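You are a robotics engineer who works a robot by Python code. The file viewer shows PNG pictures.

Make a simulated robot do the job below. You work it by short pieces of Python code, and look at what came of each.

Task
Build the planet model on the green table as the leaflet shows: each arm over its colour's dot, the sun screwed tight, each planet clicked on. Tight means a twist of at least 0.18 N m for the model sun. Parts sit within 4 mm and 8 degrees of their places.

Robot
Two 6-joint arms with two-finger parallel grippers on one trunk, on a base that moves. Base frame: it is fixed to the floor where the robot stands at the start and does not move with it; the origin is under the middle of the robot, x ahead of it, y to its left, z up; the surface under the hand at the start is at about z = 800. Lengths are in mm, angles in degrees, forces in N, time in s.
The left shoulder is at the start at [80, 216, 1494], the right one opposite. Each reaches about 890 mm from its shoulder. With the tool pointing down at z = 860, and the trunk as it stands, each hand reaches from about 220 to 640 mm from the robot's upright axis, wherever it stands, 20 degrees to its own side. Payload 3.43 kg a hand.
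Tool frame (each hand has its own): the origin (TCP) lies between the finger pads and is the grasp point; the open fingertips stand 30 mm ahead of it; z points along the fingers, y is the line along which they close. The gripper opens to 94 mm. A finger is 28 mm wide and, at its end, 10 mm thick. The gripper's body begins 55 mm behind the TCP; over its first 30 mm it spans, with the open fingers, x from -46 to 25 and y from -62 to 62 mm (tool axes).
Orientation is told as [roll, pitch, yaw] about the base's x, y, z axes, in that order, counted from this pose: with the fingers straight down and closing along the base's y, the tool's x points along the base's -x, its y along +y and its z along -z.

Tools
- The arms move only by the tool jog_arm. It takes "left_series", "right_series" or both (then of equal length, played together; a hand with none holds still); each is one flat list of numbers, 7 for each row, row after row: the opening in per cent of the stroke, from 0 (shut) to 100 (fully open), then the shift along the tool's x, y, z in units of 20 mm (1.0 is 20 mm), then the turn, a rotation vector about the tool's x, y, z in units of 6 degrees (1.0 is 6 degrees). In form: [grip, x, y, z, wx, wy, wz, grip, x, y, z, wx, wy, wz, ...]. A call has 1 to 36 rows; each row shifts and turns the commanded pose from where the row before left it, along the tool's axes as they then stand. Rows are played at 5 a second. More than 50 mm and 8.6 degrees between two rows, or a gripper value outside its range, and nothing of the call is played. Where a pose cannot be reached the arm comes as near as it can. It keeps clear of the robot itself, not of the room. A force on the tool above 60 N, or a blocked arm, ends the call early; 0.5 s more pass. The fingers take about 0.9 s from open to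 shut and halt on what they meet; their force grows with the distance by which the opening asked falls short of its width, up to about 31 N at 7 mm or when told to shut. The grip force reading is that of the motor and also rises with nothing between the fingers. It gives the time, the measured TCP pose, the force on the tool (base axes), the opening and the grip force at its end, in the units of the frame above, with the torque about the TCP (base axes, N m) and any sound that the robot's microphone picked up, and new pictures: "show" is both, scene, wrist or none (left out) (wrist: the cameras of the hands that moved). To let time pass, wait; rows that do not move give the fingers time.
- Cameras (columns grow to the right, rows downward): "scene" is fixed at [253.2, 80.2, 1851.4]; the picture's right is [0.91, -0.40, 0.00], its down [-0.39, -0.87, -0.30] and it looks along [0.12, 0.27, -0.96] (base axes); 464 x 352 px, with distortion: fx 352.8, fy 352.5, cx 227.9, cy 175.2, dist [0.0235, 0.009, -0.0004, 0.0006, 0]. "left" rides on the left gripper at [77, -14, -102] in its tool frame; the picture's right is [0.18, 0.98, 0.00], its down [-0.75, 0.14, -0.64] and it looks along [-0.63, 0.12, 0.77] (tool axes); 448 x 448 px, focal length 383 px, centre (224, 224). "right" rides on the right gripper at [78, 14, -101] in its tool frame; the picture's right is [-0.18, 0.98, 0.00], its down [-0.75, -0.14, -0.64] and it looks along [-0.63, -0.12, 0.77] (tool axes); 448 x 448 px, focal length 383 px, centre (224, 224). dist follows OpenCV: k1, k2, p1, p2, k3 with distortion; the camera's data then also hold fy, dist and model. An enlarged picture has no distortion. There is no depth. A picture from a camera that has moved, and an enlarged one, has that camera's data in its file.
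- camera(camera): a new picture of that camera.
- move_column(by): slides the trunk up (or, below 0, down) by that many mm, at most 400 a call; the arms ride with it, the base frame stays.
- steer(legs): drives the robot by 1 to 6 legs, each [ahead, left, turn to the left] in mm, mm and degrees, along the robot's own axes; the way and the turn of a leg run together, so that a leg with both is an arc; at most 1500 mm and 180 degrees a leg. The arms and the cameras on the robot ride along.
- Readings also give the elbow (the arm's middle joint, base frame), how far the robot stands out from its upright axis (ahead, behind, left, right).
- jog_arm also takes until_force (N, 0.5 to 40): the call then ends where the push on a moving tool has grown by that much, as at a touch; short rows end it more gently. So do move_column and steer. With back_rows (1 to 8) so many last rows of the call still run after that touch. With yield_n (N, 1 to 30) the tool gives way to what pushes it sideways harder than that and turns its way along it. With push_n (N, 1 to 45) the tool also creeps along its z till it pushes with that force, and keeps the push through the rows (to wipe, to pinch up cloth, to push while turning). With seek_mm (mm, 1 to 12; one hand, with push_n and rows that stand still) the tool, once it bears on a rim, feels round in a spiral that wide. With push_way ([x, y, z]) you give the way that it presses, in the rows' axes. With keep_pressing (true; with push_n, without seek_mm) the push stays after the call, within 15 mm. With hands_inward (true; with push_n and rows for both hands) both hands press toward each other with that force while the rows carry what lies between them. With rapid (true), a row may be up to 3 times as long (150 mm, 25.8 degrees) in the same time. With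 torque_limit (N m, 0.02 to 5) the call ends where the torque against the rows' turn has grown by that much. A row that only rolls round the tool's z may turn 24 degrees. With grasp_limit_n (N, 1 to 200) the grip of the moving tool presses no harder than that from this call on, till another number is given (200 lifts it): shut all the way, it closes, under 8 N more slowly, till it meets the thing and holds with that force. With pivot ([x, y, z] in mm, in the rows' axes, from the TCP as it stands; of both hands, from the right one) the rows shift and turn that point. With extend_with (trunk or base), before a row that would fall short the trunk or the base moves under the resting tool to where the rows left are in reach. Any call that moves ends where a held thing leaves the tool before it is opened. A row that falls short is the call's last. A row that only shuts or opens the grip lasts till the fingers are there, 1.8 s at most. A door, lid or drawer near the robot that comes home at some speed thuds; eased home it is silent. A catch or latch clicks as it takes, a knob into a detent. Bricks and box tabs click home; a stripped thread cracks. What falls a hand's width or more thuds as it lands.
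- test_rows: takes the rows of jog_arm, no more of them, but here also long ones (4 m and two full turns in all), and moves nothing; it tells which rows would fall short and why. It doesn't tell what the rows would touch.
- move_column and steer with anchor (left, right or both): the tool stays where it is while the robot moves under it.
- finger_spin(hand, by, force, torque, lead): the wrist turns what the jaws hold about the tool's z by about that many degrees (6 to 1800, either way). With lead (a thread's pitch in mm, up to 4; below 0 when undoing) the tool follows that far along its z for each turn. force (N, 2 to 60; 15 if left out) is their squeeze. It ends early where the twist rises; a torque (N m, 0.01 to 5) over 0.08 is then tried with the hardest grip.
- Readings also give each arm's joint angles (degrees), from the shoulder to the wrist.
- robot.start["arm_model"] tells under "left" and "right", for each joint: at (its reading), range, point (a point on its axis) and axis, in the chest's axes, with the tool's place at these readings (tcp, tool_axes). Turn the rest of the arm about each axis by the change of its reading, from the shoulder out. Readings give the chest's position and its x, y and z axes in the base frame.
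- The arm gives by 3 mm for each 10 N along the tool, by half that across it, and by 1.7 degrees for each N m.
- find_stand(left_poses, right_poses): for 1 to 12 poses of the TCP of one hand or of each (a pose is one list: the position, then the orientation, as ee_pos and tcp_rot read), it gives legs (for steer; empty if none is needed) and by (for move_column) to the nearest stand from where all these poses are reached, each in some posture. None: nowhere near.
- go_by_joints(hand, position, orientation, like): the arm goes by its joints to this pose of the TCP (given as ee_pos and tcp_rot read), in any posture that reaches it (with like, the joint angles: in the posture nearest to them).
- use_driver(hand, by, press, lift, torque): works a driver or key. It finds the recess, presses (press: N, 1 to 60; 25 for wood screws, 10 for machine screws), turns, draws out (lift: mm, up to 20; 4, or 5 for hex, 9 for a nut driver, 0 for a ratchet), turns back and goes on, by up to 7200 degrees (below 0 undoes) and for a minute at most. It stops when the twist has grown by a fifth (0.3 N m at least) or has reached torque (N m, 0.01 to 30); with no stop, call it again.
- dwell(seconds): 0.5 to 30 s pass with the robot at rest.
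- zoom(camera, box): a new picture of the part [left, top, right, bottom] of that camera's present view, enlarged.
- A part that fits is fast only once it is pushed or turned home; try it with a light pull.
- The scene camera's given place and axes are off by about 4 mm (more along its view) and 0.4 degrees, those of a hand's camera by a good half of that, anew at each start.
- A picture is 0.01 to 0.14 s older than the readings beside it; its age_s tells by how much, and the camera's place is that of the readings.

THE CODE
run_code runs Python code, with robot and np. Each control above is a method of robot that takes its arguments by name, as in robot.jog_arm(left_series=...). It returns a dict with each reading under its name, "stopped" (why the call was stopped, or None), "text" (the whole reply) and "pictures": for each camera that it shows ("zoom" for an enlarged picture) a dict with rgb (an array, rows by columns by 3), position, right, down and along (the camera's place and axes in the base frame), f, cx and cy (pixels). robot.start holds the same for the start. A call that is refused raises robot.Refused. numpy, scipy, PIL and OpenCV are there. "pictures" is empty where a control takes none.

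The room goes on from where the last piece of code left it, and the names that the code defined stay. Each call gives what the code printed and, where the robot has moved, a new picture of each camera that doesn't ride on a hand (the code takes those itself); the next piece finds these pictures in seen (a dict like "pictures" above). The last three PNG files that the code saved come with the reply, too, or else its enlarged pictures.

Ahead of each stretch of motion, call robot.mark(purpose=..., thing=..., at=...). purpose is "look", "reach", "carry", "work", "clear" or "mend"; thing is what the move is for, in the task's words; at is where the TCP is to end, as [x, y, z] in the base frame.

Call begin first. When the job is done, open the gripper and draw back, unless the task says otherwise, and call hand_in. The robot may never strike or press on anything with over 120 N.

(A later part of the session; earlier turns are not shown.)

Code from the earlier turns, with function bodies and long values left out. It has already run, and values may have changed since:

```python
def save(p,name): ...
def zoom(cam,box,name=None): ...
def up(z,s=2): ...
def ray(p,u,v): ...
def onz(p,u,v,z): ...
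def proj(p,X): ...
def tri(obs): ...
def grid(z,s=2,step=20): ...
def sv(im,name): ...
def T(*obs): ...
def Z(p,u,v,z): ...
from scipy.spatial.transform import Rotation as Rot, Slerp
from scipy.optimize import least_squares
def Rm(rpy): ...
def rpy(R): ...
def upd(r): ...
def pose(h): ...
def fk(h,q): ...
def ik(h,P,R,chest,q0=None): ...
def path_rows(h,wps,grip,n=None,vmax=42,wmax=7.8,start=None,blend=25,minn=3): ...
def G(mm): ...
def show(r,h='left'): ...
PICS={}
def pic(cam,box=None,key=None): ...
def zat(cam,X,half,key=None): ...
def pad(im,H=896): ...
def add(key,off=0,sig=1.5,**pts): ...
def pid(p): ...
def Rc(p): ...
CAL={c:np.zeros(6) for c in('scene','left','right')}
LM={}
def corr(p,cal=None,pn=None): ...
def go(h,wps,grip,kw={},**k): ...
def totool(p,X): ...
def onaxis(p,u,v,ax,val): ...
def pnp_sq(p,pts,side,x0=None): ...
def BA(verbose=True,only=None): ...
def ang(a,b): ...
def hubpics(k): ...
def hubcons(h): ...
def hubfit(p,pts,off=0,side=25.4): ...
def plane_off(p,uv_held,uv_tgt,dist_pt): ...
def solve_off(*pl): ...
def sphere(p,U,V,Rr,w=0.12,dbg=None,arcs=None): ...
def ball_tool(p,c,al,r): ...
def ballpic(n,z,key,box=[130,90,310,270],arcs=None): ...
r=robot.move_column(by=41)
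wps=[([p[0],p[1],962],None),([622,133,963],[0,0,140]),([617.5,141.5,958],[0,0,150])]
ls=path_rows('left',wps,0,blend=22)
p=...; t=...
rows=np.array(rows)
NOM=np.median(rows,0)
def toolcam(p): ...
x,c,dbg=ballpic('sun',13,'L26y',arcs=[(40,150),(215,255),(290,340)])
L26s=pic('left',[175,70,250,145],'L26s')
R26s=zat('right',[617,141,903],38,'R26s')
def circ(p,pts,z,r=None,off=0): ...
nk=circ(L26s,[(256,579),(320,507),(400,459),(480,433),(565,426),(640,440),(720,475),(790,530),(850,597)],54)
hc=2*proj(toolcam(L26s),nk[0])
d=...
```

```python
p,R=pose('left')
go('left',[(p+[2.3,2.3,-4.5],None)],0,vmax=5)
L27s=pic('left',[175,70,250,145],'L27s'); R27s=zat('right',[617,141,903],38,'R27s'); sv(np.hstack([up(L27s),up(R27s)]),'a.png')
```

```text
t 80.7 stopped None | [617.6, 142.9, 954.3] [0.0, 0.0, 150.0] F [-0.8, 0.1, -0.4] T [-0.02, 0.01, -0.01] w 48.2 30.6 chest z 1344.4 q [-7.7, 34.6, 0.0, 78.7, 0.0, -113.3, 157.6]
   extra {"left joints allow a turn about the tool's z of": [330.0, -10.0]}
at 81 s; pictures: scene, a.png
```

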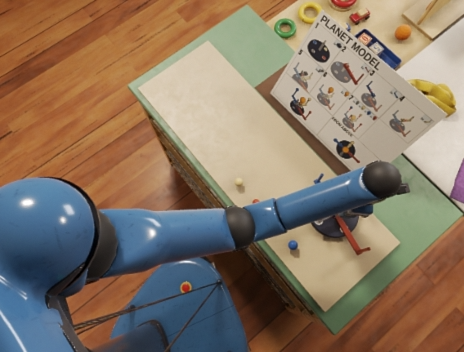

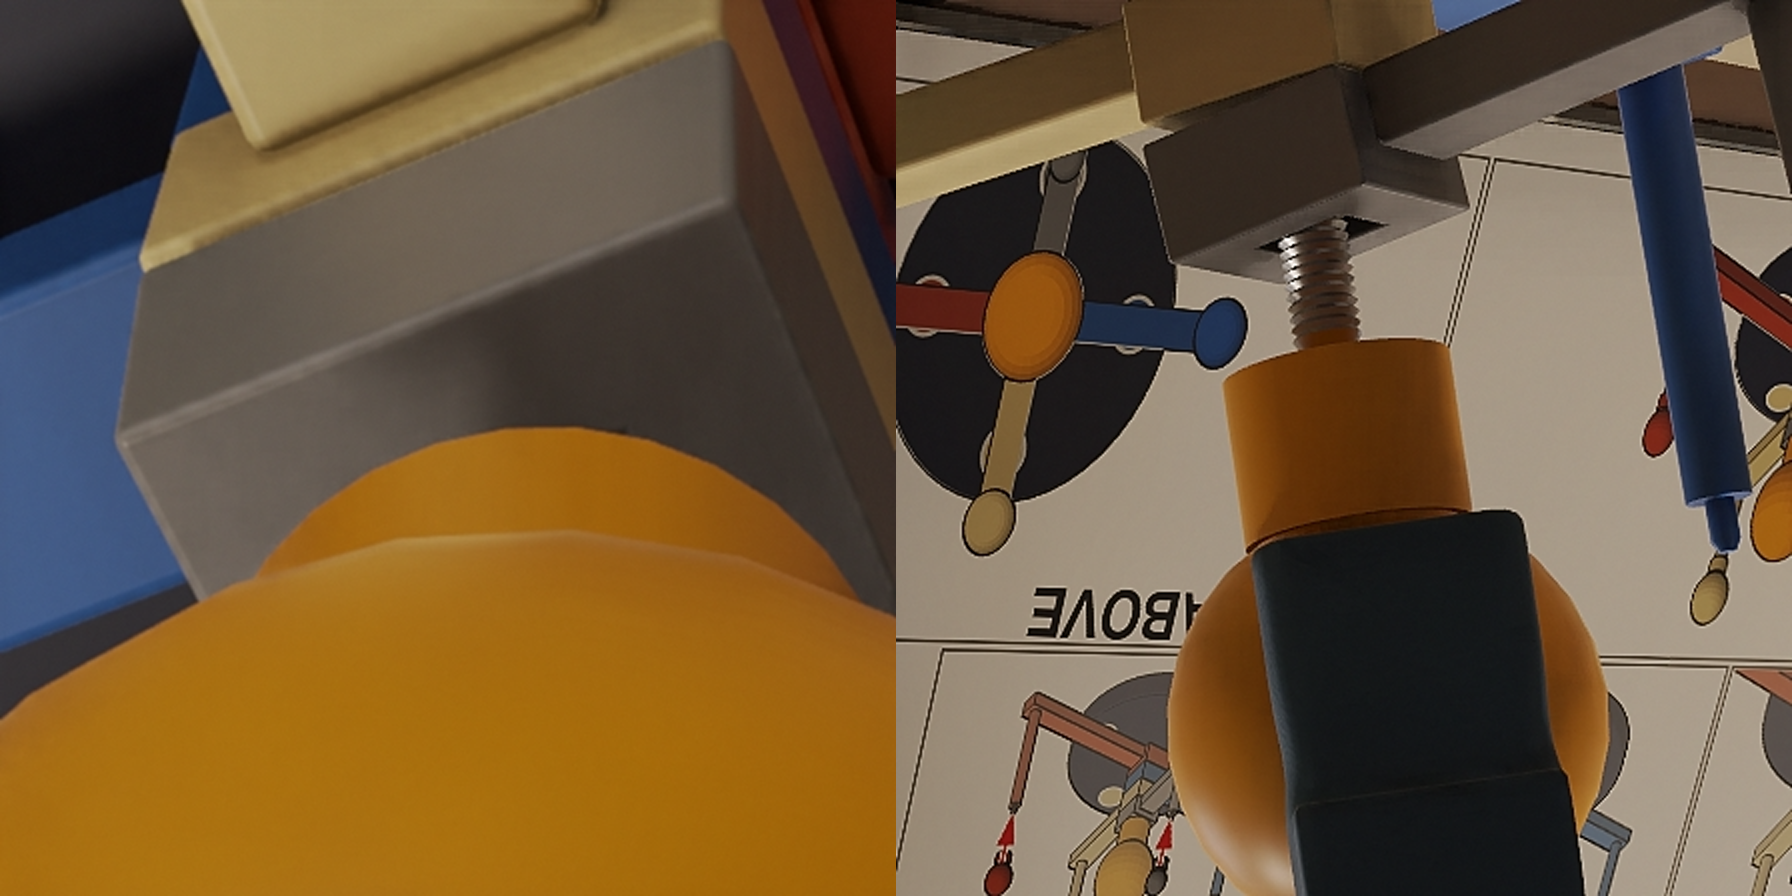

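```python
d=solve_off(plane_off(L27s,hc,(552,556),LM['stud']),plane_off(R27s,(1337-896,364),(1330-896,350),LM['stud'])); print(d)
p,R=pose('left')
go('left',[(p+[d[0],d[1],-1],None),(p+[d[0],d[1],-14],None)],0,vmax=2,blend=0.5,kw=dict(until_force=4))
R28s=zat('right',[617,141,903],38,'R28s'); L28s=pic('left',[175,70,250,145],'L28s'); sv(np.hstack([up(L28s),up(R28s)]),'a.png')
```

```text
plane [-0.35 -0.94] 0.13 z held,target [899.4 882.1]
  plane [-0.91  0.42] -0.56 z held,target [898.9 897.1]
[ 0.47 -0.31]
t 83.0 stopped stopped in row 9 (left hand): the force on the tool changed by as much as was asked; the commanded pose now lies on the row's line, as far along as the tool got | [619.9, 142.3, 942.2] [-0.4, 0.0, 149.9] F [-1.3, -0.8, -2.1] T [0.18, -0.12, 0.02] w 48.2 30.7 chest z 1344.3 q [-7.9, 34.0, 0.0, 77.5, -0.4, -111.3, 157.7]
   extra {"left joints allow a turn about the tool's z of": [330.0, -10.0], 'stopped in row 9 (left hand)': "the force on the tool changed by as much as was asked; the commanded pose now lies on the row's line, as far along as the tool got"}
at 83 s; pictures: scene, a.png
```

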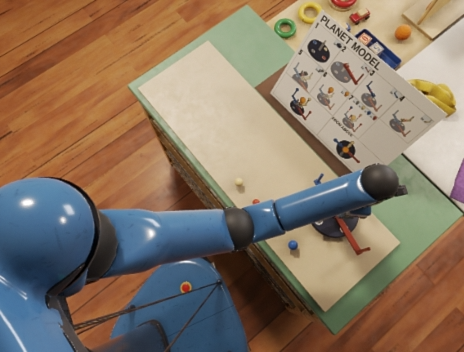

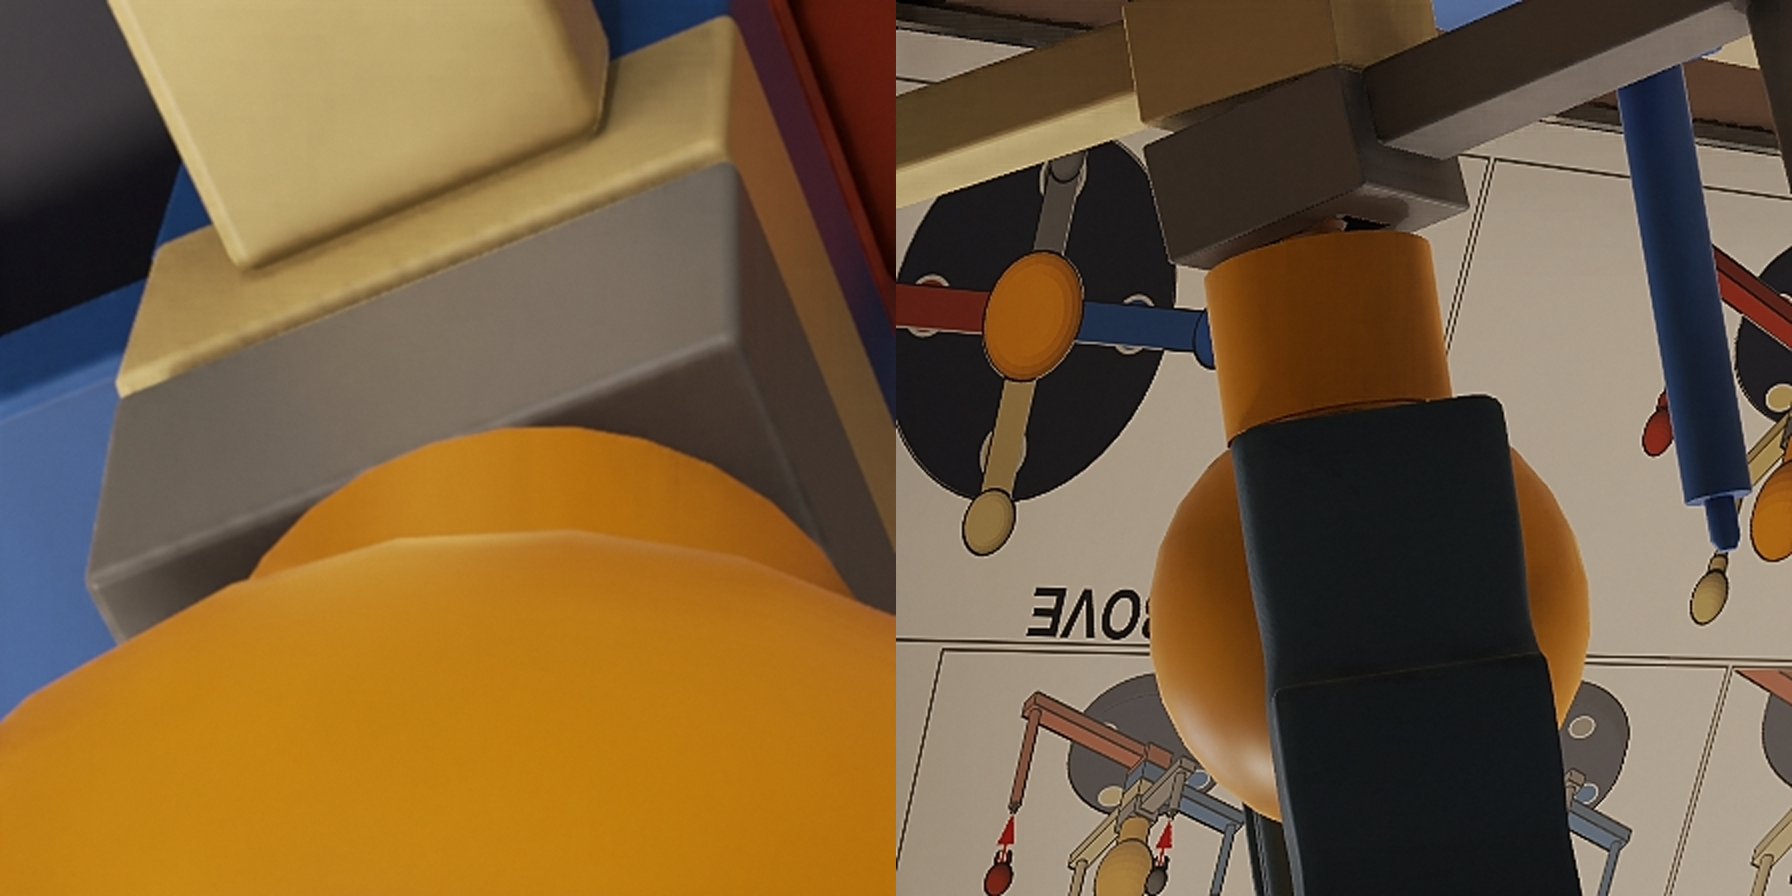

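```python
robot.mark(purpose='work',thing='sun',at=[618,142,938])
def turn_rows(degs,g): 
    out=[]
    for a in degs: out+=[float(g),0,0,0,0,0,a/6]
    return out
r=robot.jog_arm(left_series=turn_rows([10,18]+[23.5]*11+[18,10],0),push_n=4,torque_limit=0.15); show(r)
def sunpics(k):
    a=zat('right',[617,141,890],45,'R%ss'%k); b=pic('left',key='L%s'%k); sv(np.hstack([up(b),up(a)]),'a.png')
sunpics(29)
```

```text
t 87.2 stopped None | [617.4, 142.6, 941.1] [-0.3, -0.1, -164.6] F [-0.9, -1.1, 3.3] T [0.33, -0.03, 0.08] w 48.2 31.2 chest z 1345.0 q [-7.8, 34.3, 0.0, 76.8, -0.3, -111.3, -157.0]
   extra {"left joints allow a turn about the tool's z of": [10.0, -320.0]}
at 87 s; pictures: scene, a.png
```

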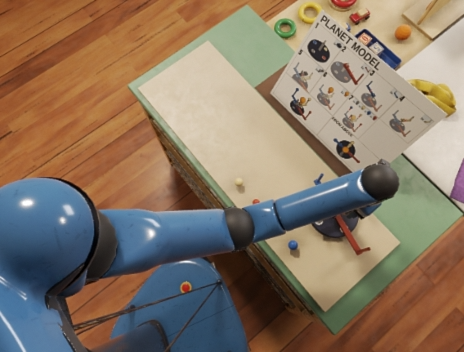

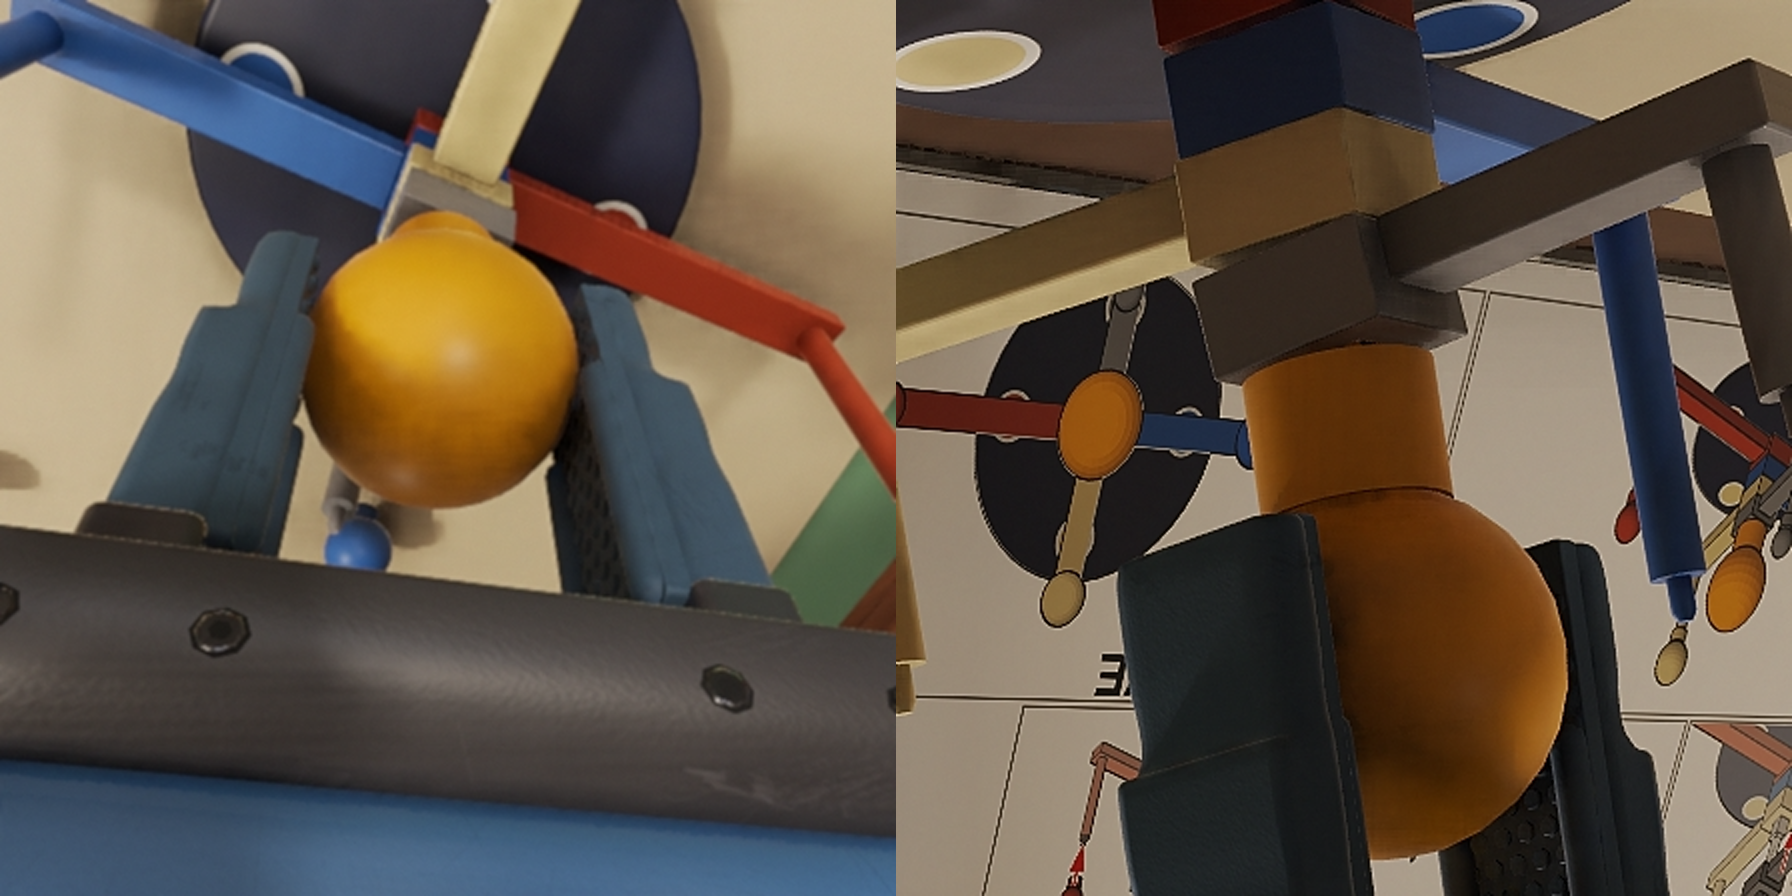

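```python
stroke=[10,18]+[23.5]*11+[18,10]
def rewind(degs):
    r=robot.jog_arm(left_series=[G(59),0,0,0,0,0,0]+turn_rows([-a for a in degs],G(59))+[0,0,0,0,0,0,0]); show(r); return r
r=rewind(stroke)
assert r['stopped'] is None and 46<r['left_gripper_width']<51
r=robot.jog_arm(left_series=turn_rows(stroke,0),push_n=6,torque_limit=0.15); show(r)
sunpics(30)
```

```text
t 92.4 stopped None | [618.2, 140.9, 938.3] [-0.1, -0.2, 150.1] F [1.9, -1.3, 0.4] T [-0.01, -0.01, 0.0] w 47.4 31.1 chest z 1344.1 q [-7.8, 34.1, 0.0, 76.7, -0.1, -111.0, 157.9]
   extra {"left joints allow a turn about the tool's z of": [330.0, -10.0]}
t 96.5 stopped None | [619.3, 142.7, 937.2] [-0.1, 0.3, -164.2] F [2.8, -0.7, 7.5] T [-0.01, 0.04, 0.05] w 47.4 30.8 chest z 1345.2 q [-7.8, 34.0, 0.0, 76.7, -0.3, -110.5, -156.5]
   extra {"left joints allow a turn about the tool's z of": [10.0, -320.0]}
at 97 s; pictures: scene, a.png
```

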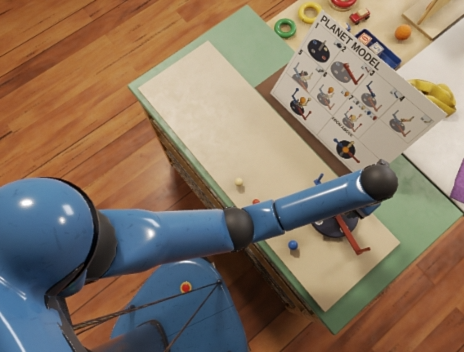

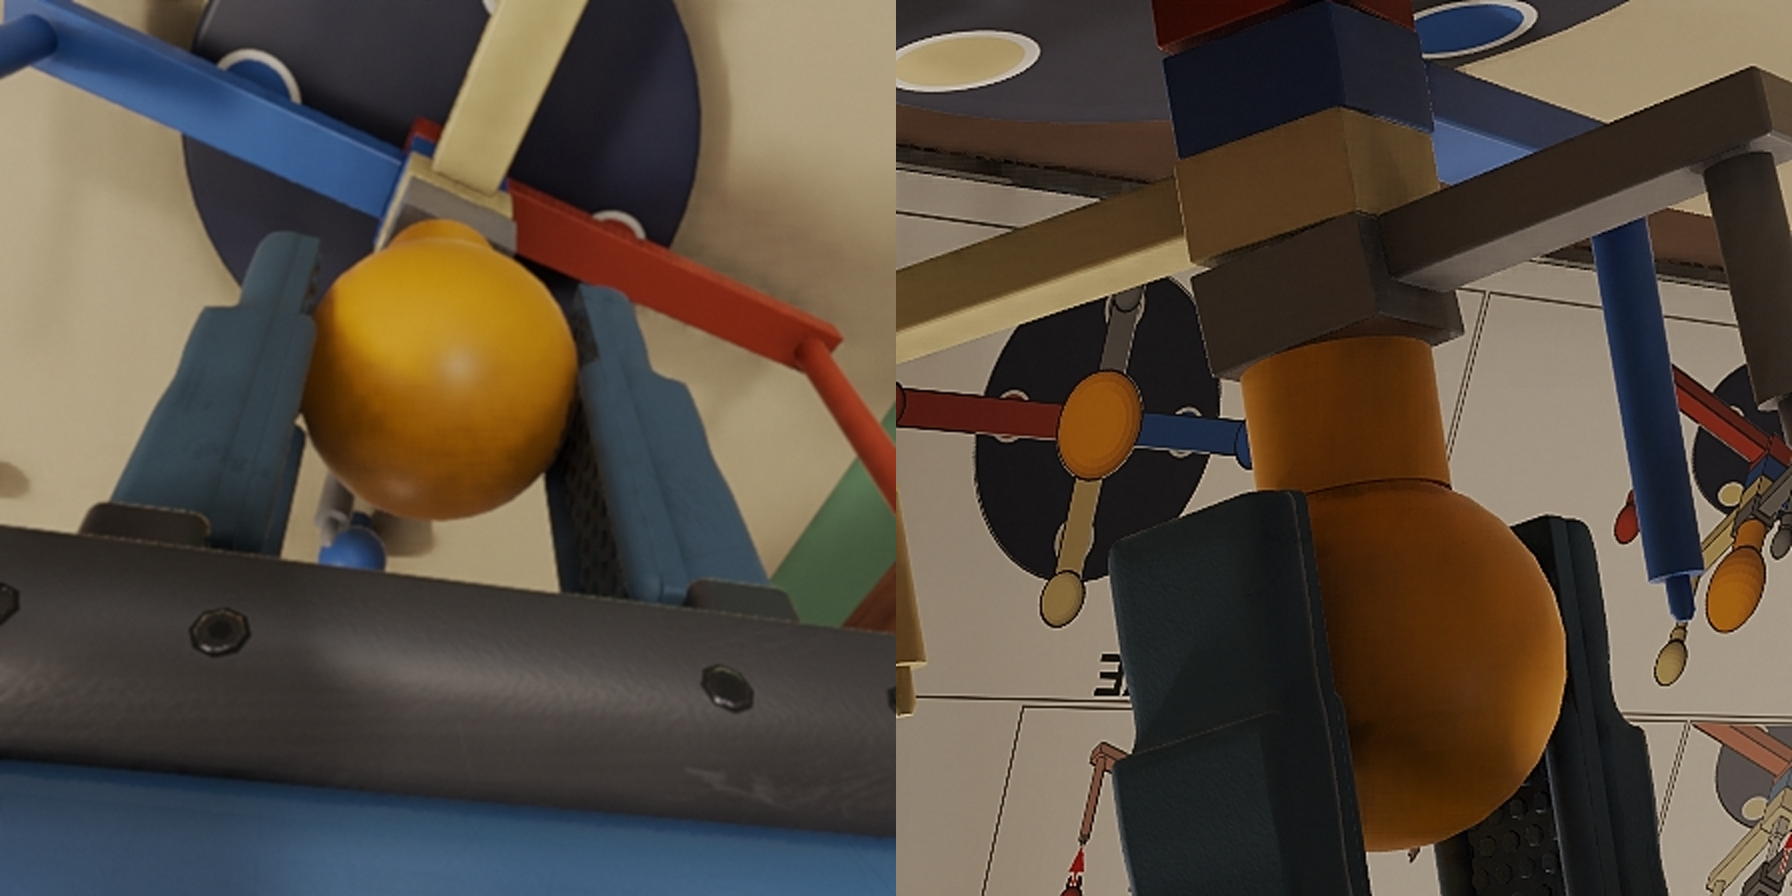

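```python
def rewind(degs,up_mm=0):
    r=robot.jog_arm(left_series=[G(59),0,0,-up_mm/20,0,0,0, G(59),0,0,0,0,0,0]+turn_rows([-a for a in degs],G(59))+[0,0,0,0,0,0,0]); show(r); return r
r=rewind(stroke,2.2)
assert r['stopped'] is None and 46<r['left_gripper_width']<51
r=robot.jog_arm(left_series=turn_rows([10]+[20]*8+[15]*9+[9.5],0),push_n=8,torque_limit=0.12); show(r)
sunpics(31)
```

```text
t 101.5 stopped None | [619.5, 143.0, 937.2] [0.0, 0.0, 150.2] F [-1.1, -0.1, 0.7] T [-0.03, -0.02, -0.01] w 48.1 30.7 chest z 1345.2 q [-7.8, 34.1, 0.0, 76.3, 0.0, -110.5, 158.0]
   extra {"left joints allow a turn about the tool's z of": [330.0, -10.0]}
t 105.9 stopped None | [619.9, 142.3, 935.8] [0.1, 0.2, -164.3] F [-2.1, 0.6, 8.4] T [0.01, 0.07, 0.07] w 48.1 31.0 chest z 1344.5 q [-7.7, 34.1, 0.0, 76.1, -0.1, -110.1, -156.6]
   extra {"left joints allow a turn about the tool's z of": [10.0, -320.0]}
at 106 s; pictures: scene, a.png
```

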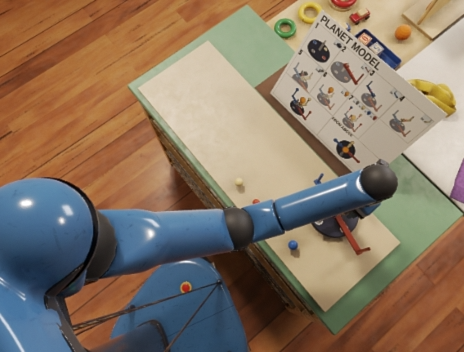

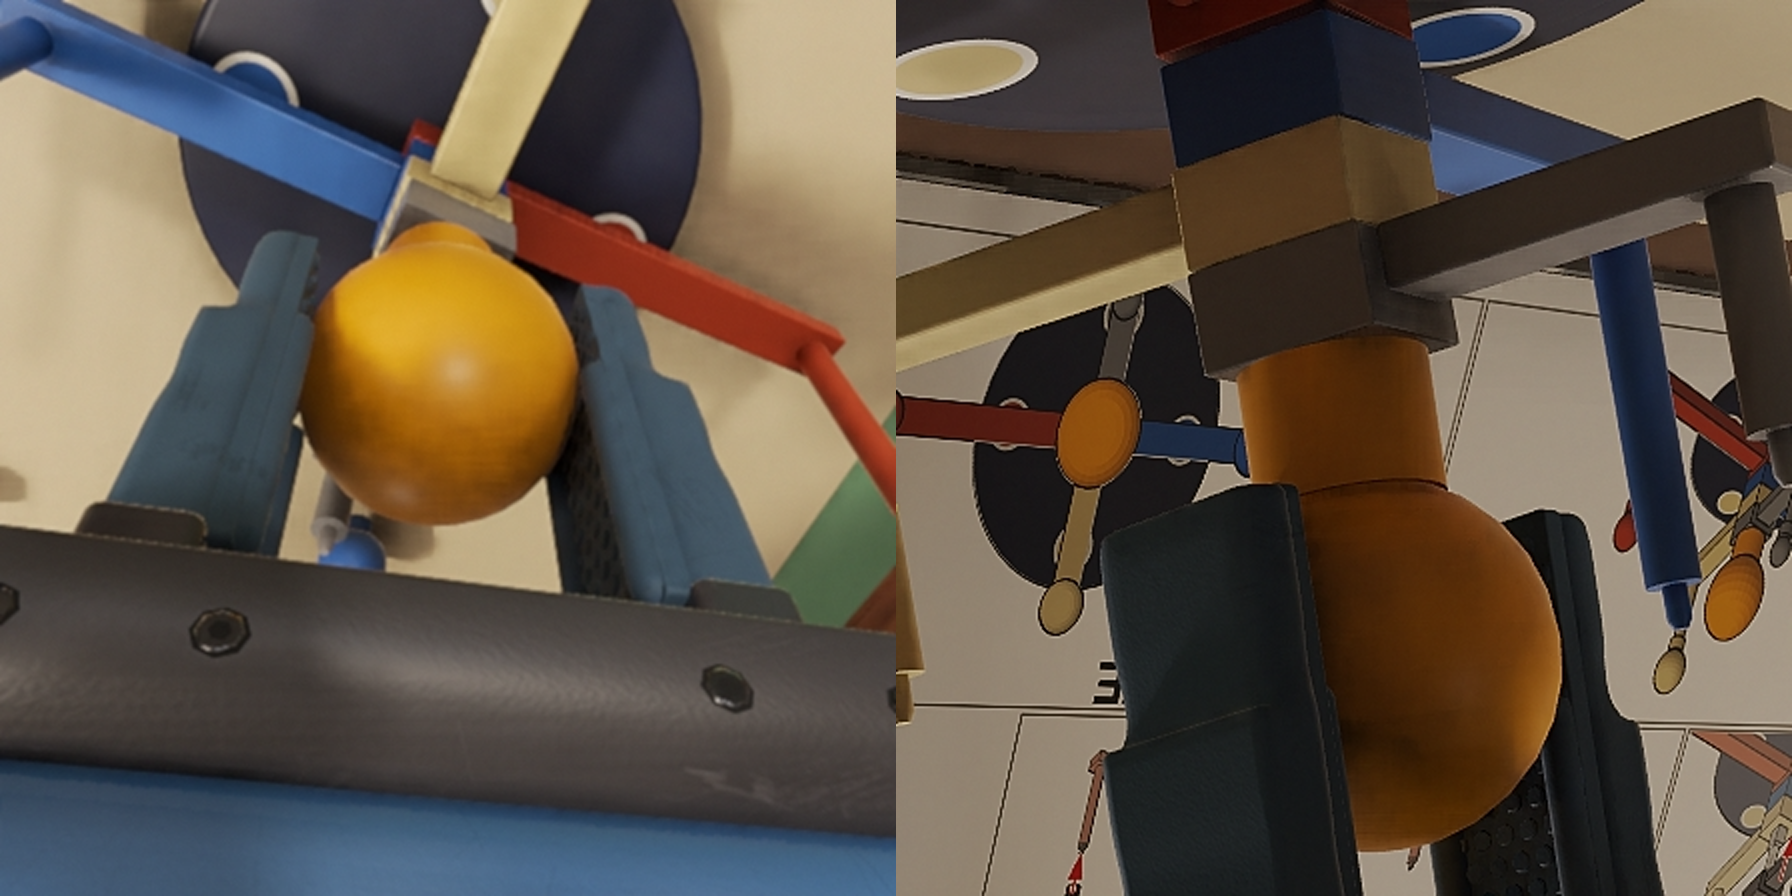

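```python
r=rewind([10,18]+[23.5]*9+[18,10],2.8)
assert r['stopped'] is None and 46<r['left_gripper_width']<51
r=robot.jog_arm(left_series=turn_rows([3,6]+[8]*32,0),push_n=15,torque_limit=0.16); show(r)
sunpics(32)
```

```text
t 110.3 stopped None | [618.7, 142.1, 935.4] [0.2, -0.1, 103.4] F [-4.5, -1.3, 0.6] T [0.05, 0.2, 0.01] w 48.4 30.5 chest z 1344.8 q [-7.8, 34.1, 0.0, 76.0, -0.1, -110.3, 111.1]
   extra {"left joints allow a turn about the tool's z of": [280.0, -60.0]}
t 117.6 stopped None | [619.3, 141.5, 934.0] [0.1, 0.5, -161.7] F [-2.6, 1.6, 15.7] T [-0.11, -0.01, 0.05] w 47.9 31.4 chest z 1345.3 q [-7.7, 33.9, 0.0, 75.9, 0.0, -109.4, -154.0]
   extra {"left joints allow a turn about the tool's z of": [10.0, -320.0]}
at 118 s; pictures: scene, a.png
```

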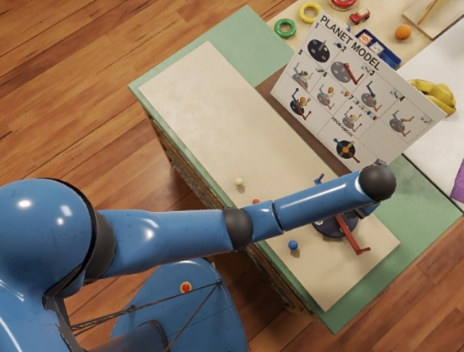

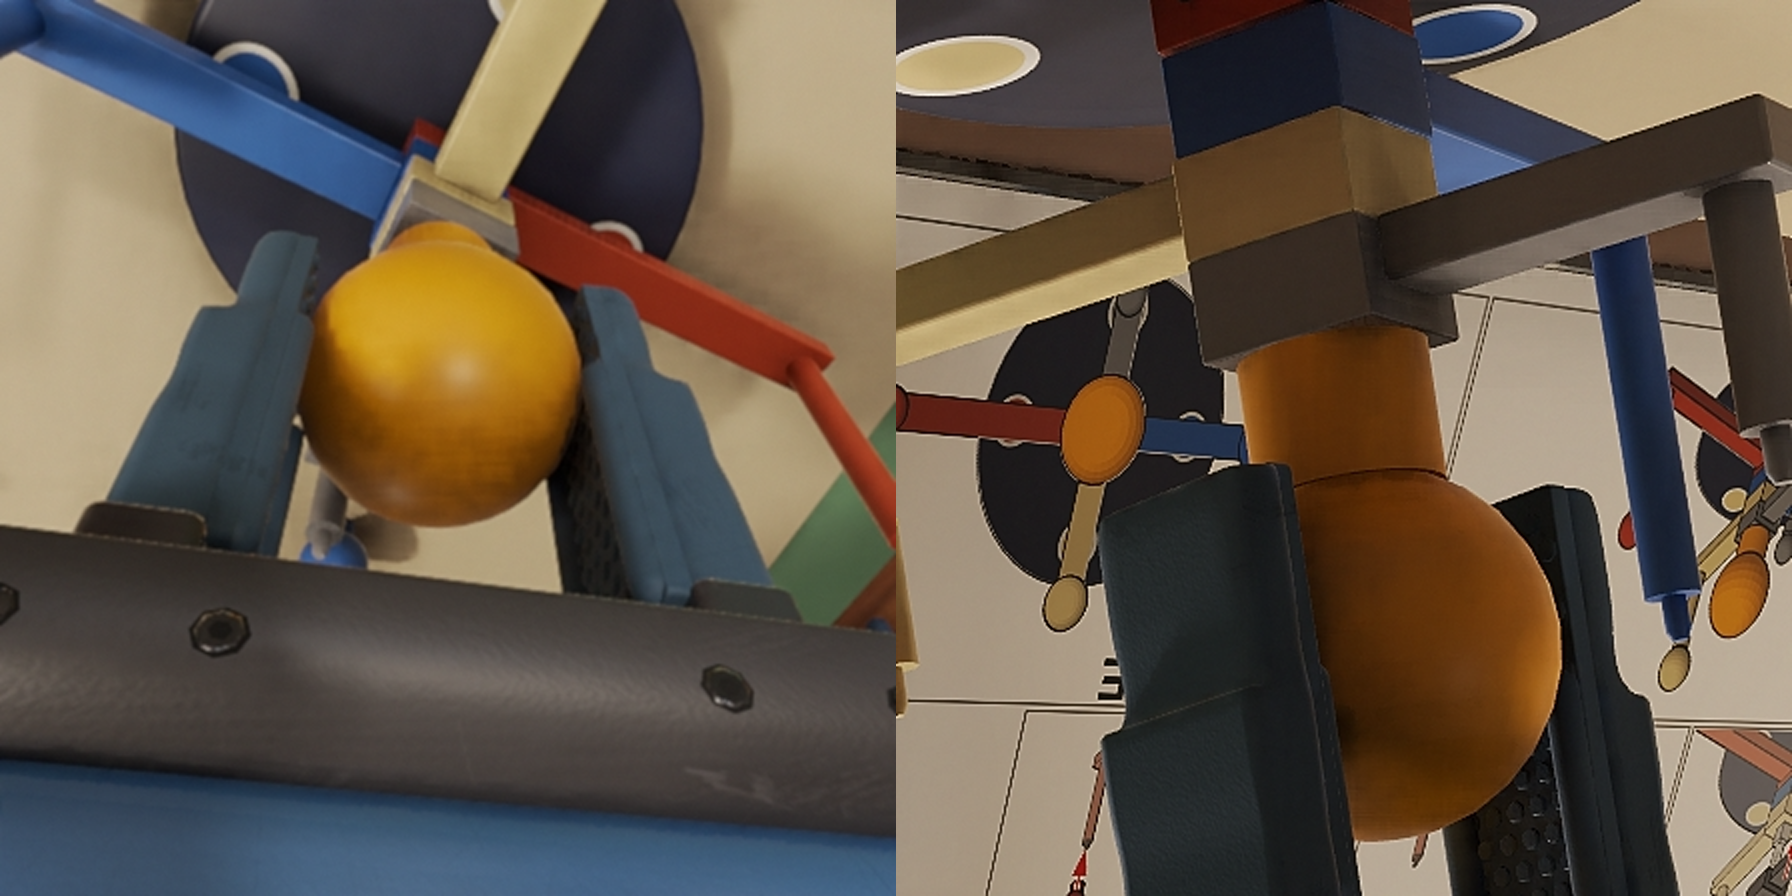

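```python
def rewind(degs,shift):
    s=pose('left')[1].T@np.array(shift)/20
    r=robot.jog_arm(left_series=[G(59),*map(float,s),0,0,0, G(59),0,0,0,0,0,0]+turn_rows([-a for a in degs],G(59))+[0,0,0,0,0,0,0]); show(r); return r
r=rewind([10,18]+[23.5]*6+[18,10],[-0.5,0,4.8])
assert r['stopped'] is None and 46<r['left_gripper_width']<51
r=robot.jog_arm(left_series=turn_rows([1,2,4]+[5.7]*33,0),push_n=15,torque_limit=0.17); show(r)
sunpics(33)
```

```text
t 121.5 stopped None | [618.4, 142.5, 931.9] [0.3, -0.2, 35.4] F [-1.3, 0.3, 0.0] T [0.02, -0.02, 0.02] w 47.7 30.8 chest z 1345.0 q [-7.9, 33.8, 0.0, 75.8, -0.4, -109.6, 43.1]
   extra {"left joints allow a turn about the tool's z of": [210.0, -130.0]}
t 129.1 stopped None | [618.9, 141.9, 929.2] [0.2, 0.3, -159.5] F [-2.4, 1.9, 15.2] T [-0.11, -0.02, 0.02] w 47.7 31.1 chest z 1344.9 q [-7.7, 33.8, 0.0, 75.4, 0.0, -109.0, -151.8]
   extra {"left joints allow a turn about the tool's z of": [20.0, -320.0]}
at 129 s; pictures: scene, a.png
```

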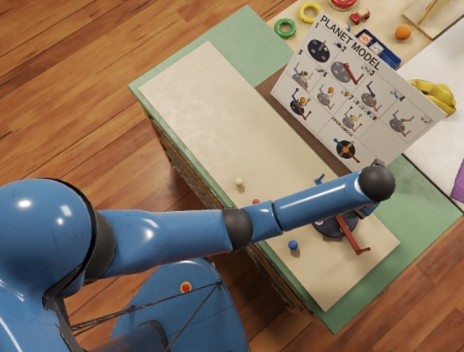

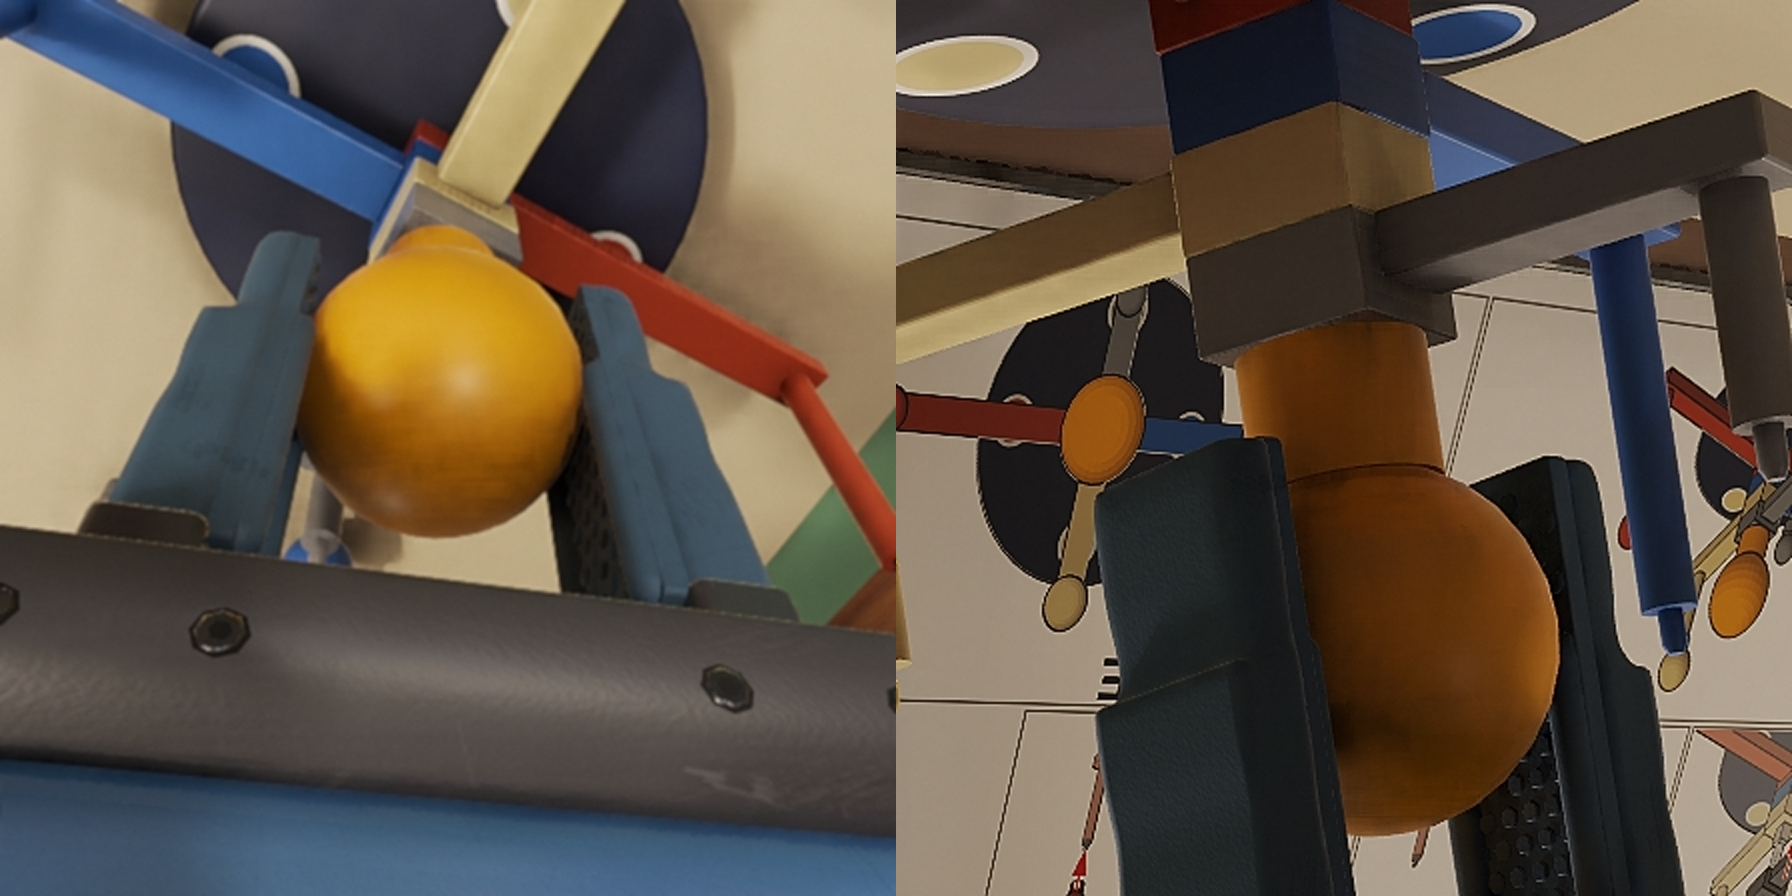

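```python
r=rewind([10,18]+[23.5]*7+[18,10],[-0.3,0.1,11])
assert r['stopped'] is None and 46<r['left_gripper_width']<51
r=robot.jog_arm(left_series=turn_rows([1,2]+[4]*34,0),push_n=15,torque_limit=0.17); show(r)
sunpics(34)
```

```text
t 133.0 stopped None | [618.3, 142.5, 933.3] [0.0, -0.1, 60.4] F [-0.5, 0.5, 0.6] T [0.04, 0.0, 0.07] w 48.5 30.8 chest z 1344.4 q [-7.7, 33.9, 0.0, 76.1, -0.1, -109.9, 68.1]
   extra {"left joints allow a turn about the tool's z of": [240.0, -100.0]}
t 136.9 stopped stopped in row 14 (left hand): the torque grew by the amount asked; the commanded pose is now the measured one | [618.4, 142.2, 933.2] [-0.1, -0.6, 12.5] F [-2.8, -0.9, 2.3] T [0.01, 0.02, -0.16] w 48.5 30.7 chest z 1343.8 q [-7.8, 33.7, 0.0, 76.4, -0.1, -109.6, 20.2]
   extra {"left joints allow a turn about the tool's z of": [190.0, -150.0], 'stopped in row 14 (left hand)': 'the torque grew by the amount asked; the commanded pose is now the measured one'}
at 137 s; pictures: scene, a.png
```

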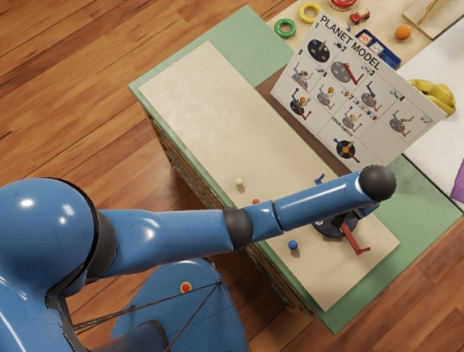

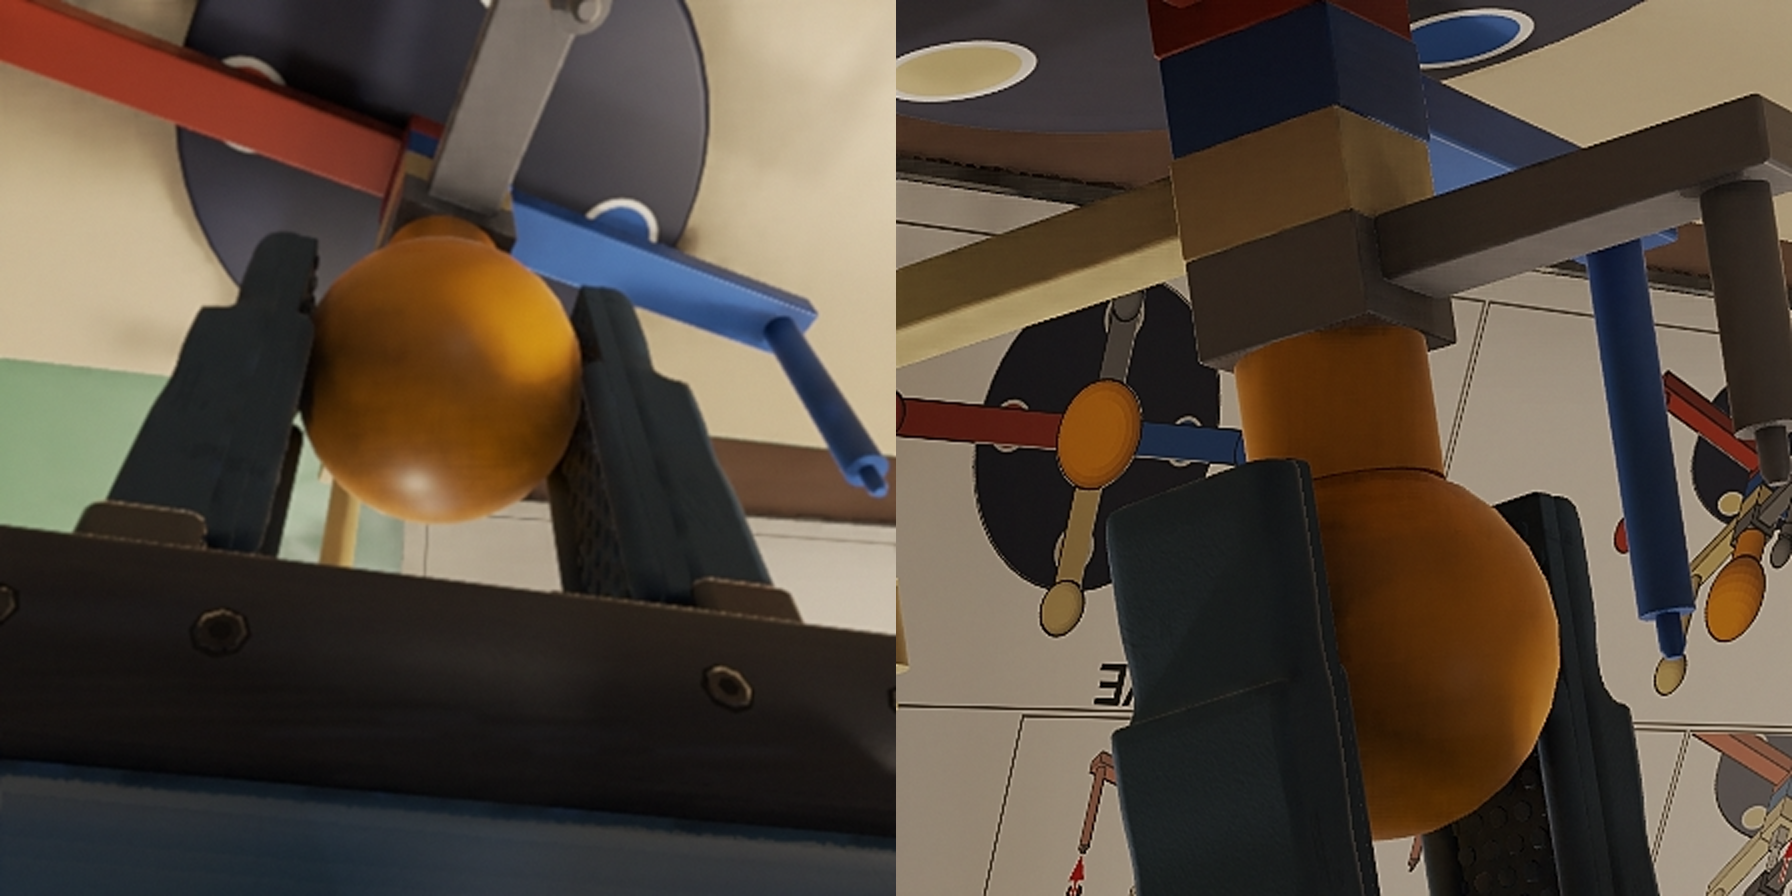

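```python
def tq(n=8):
    v=[]
    for i in range(n):
        r=robot.camera(camera='left')
        if 'left_torque' in r: v.append(r['left_torque'])
    return np.mean(v,0) if v else None
print(robot.camera(camera='left').keys())
r=robot.jog_arm(left_series=turn_rows([0,0,0.4,0.4,0.4,0.4,0,0],0),push_n=15); show(r); print(r['text'][-300:])
```

```text
dict_keys(['stopped', 'text', 'taken', 'pictures'])
t 138.7 stopped None | [618.4, 142.2, 933.1] [-0.1, -0.9, 11.9] F [-5.5, 0.4, 13.7] T [-0.02, 0.06, 0.19] w 48.5 30.8 chest z 1344.8 q [-7.8, 33.7, 0.0, 76.1, -0.2, -109.1, 19.6]
   extra {'left_mean force': [-5.13, -0.17, 15.14], 'right_mean force': [0.11, -0.06, -0.27], "left joints allow a turn about the tool's z of": [190.0, -150.0]}
t joints allow a turn about the tool's z of: [190.0, -150.0]
trunk travel left (down, up): [-676.0, 164.0]
robot x, y, heading: [-3.3, 1.6, 0.2]
stands out: [667.0, 332.0, 304.0, 409.0]
chest position: [-2.8, -1.0, 1344.8]
chest axes: [[1.0, 0.0, 0.0021], [0.0, 1.0, 0.0004], [-0.0021, -0.0004, 1.0]]
at 139 s; pictures: scene
```

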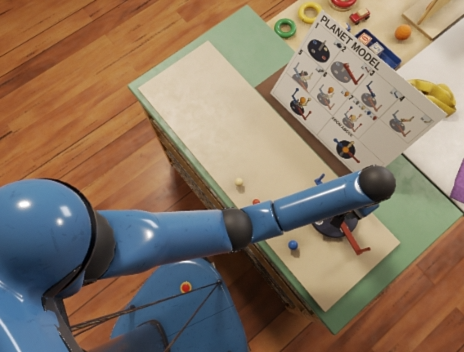

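```python
r=robot.jog_arm(left_series=turn_rows([0.6,0.6,0.6,0.6,0,0],0),push_n=15,torque_limit=0.14); show(r); sunpics(35)
```

```text
t 140.9 stopped None | [618.5, 142.2, 933.1] [0.0, -0.7, 9.4] F [-4.7, 0.5, 15.6] T [-0.11, 0.02, 0.21] w 48.5 31.1 chest z 1344.8 q [-7.7, 33.8, 0.0, 75.8, -0.1, -109.1, 17.0]
   extra {'left_mean force': [-5.69, 0.61, 14.38], 'right_mean force': [-0.01, -0.17, 0.32], "left joints allow a turn about the tool's z of": [180.0, -150.0]}
at 141 s; pictures: scene, a.png
```

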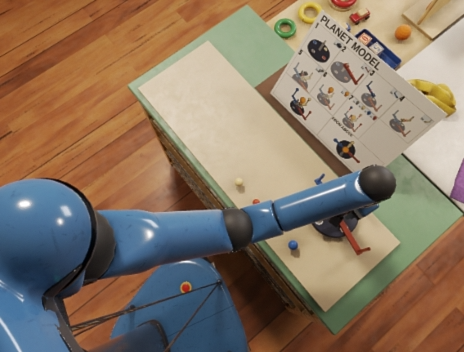

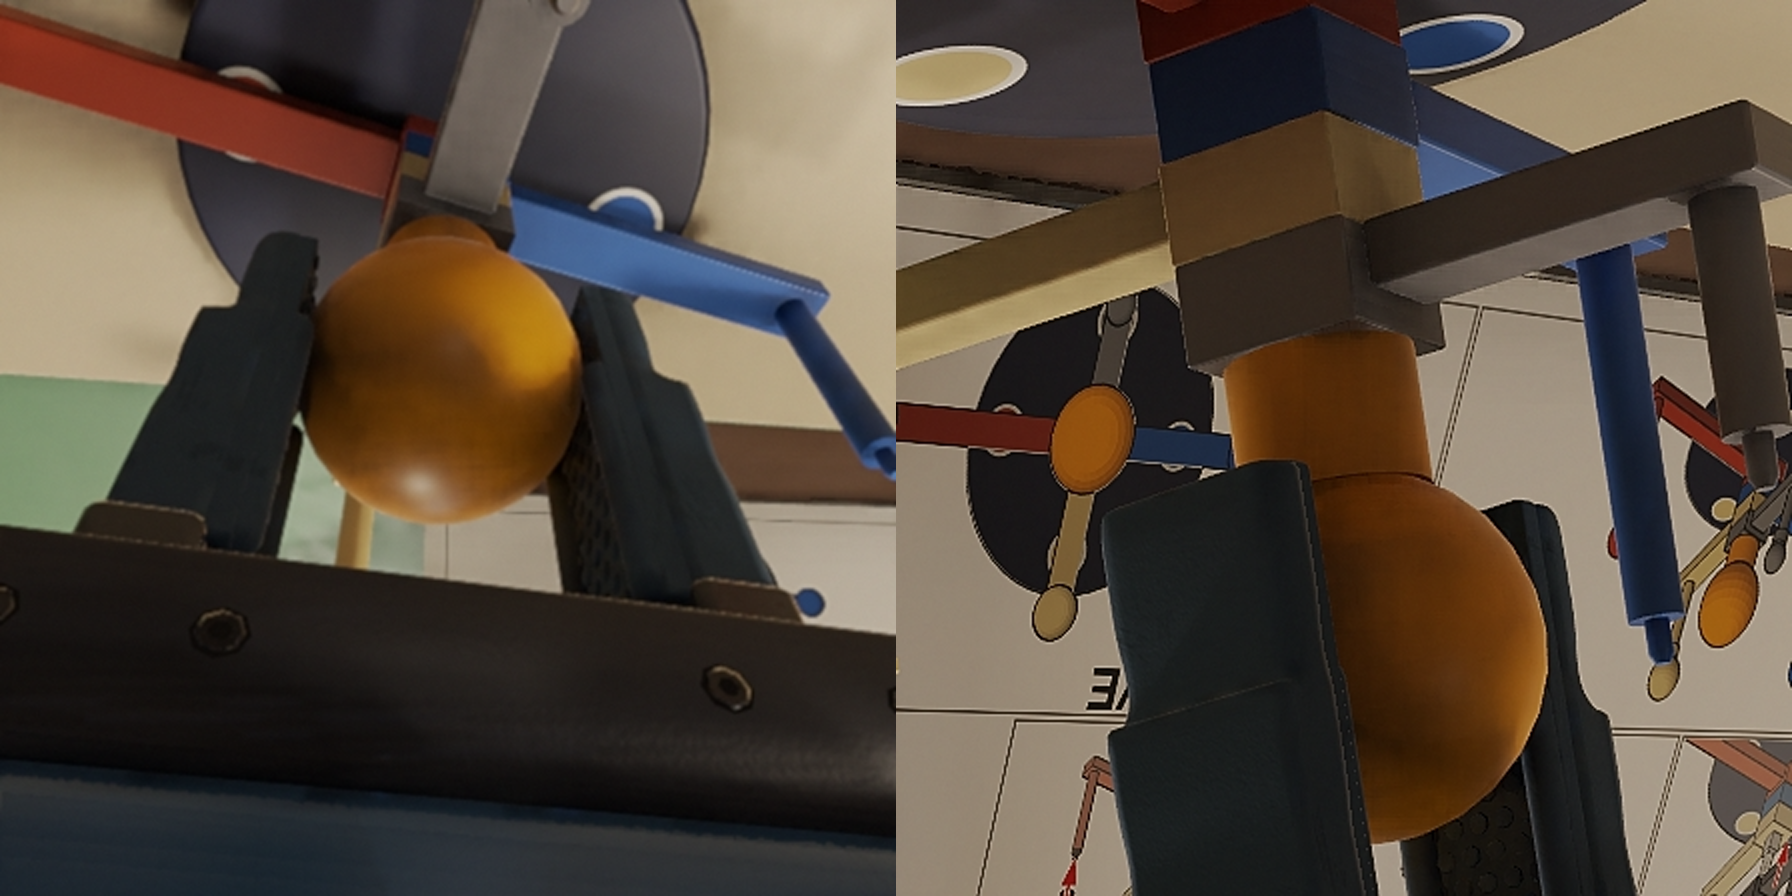

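```python
r=robot.jog_arm(left_series=turn_rows([1,1.5,1.5,1.5,1.5,1,0,0],0),push_n=15,torque_limit=0.15); show(r); sunpics(36)
```

```text
t 142.5 stopped stopped in row 4 (left hand): the torque grew by the amount asked; the commanded pose is now the measured one | [618.6, 142.2, 933.1] [0.0, -0.8, 6.0] F [-2.4, 0.8, 1.5] T [-0.13, 0.13, -0.19] w 48.5 30.5 chest z 1345.4 q [-7.8, 33.6, 0.0, 76.5, -0.1, -109.4, 13.6]
   extra {"left joints allow a turn about the tool's z of": [180.0, -150.0], 'stopped in row 4 (left hand)': 'the torque grew by the amount asked; the commanded pose is now the measured one'}
at 142 s; pictures: scene, a.png
```

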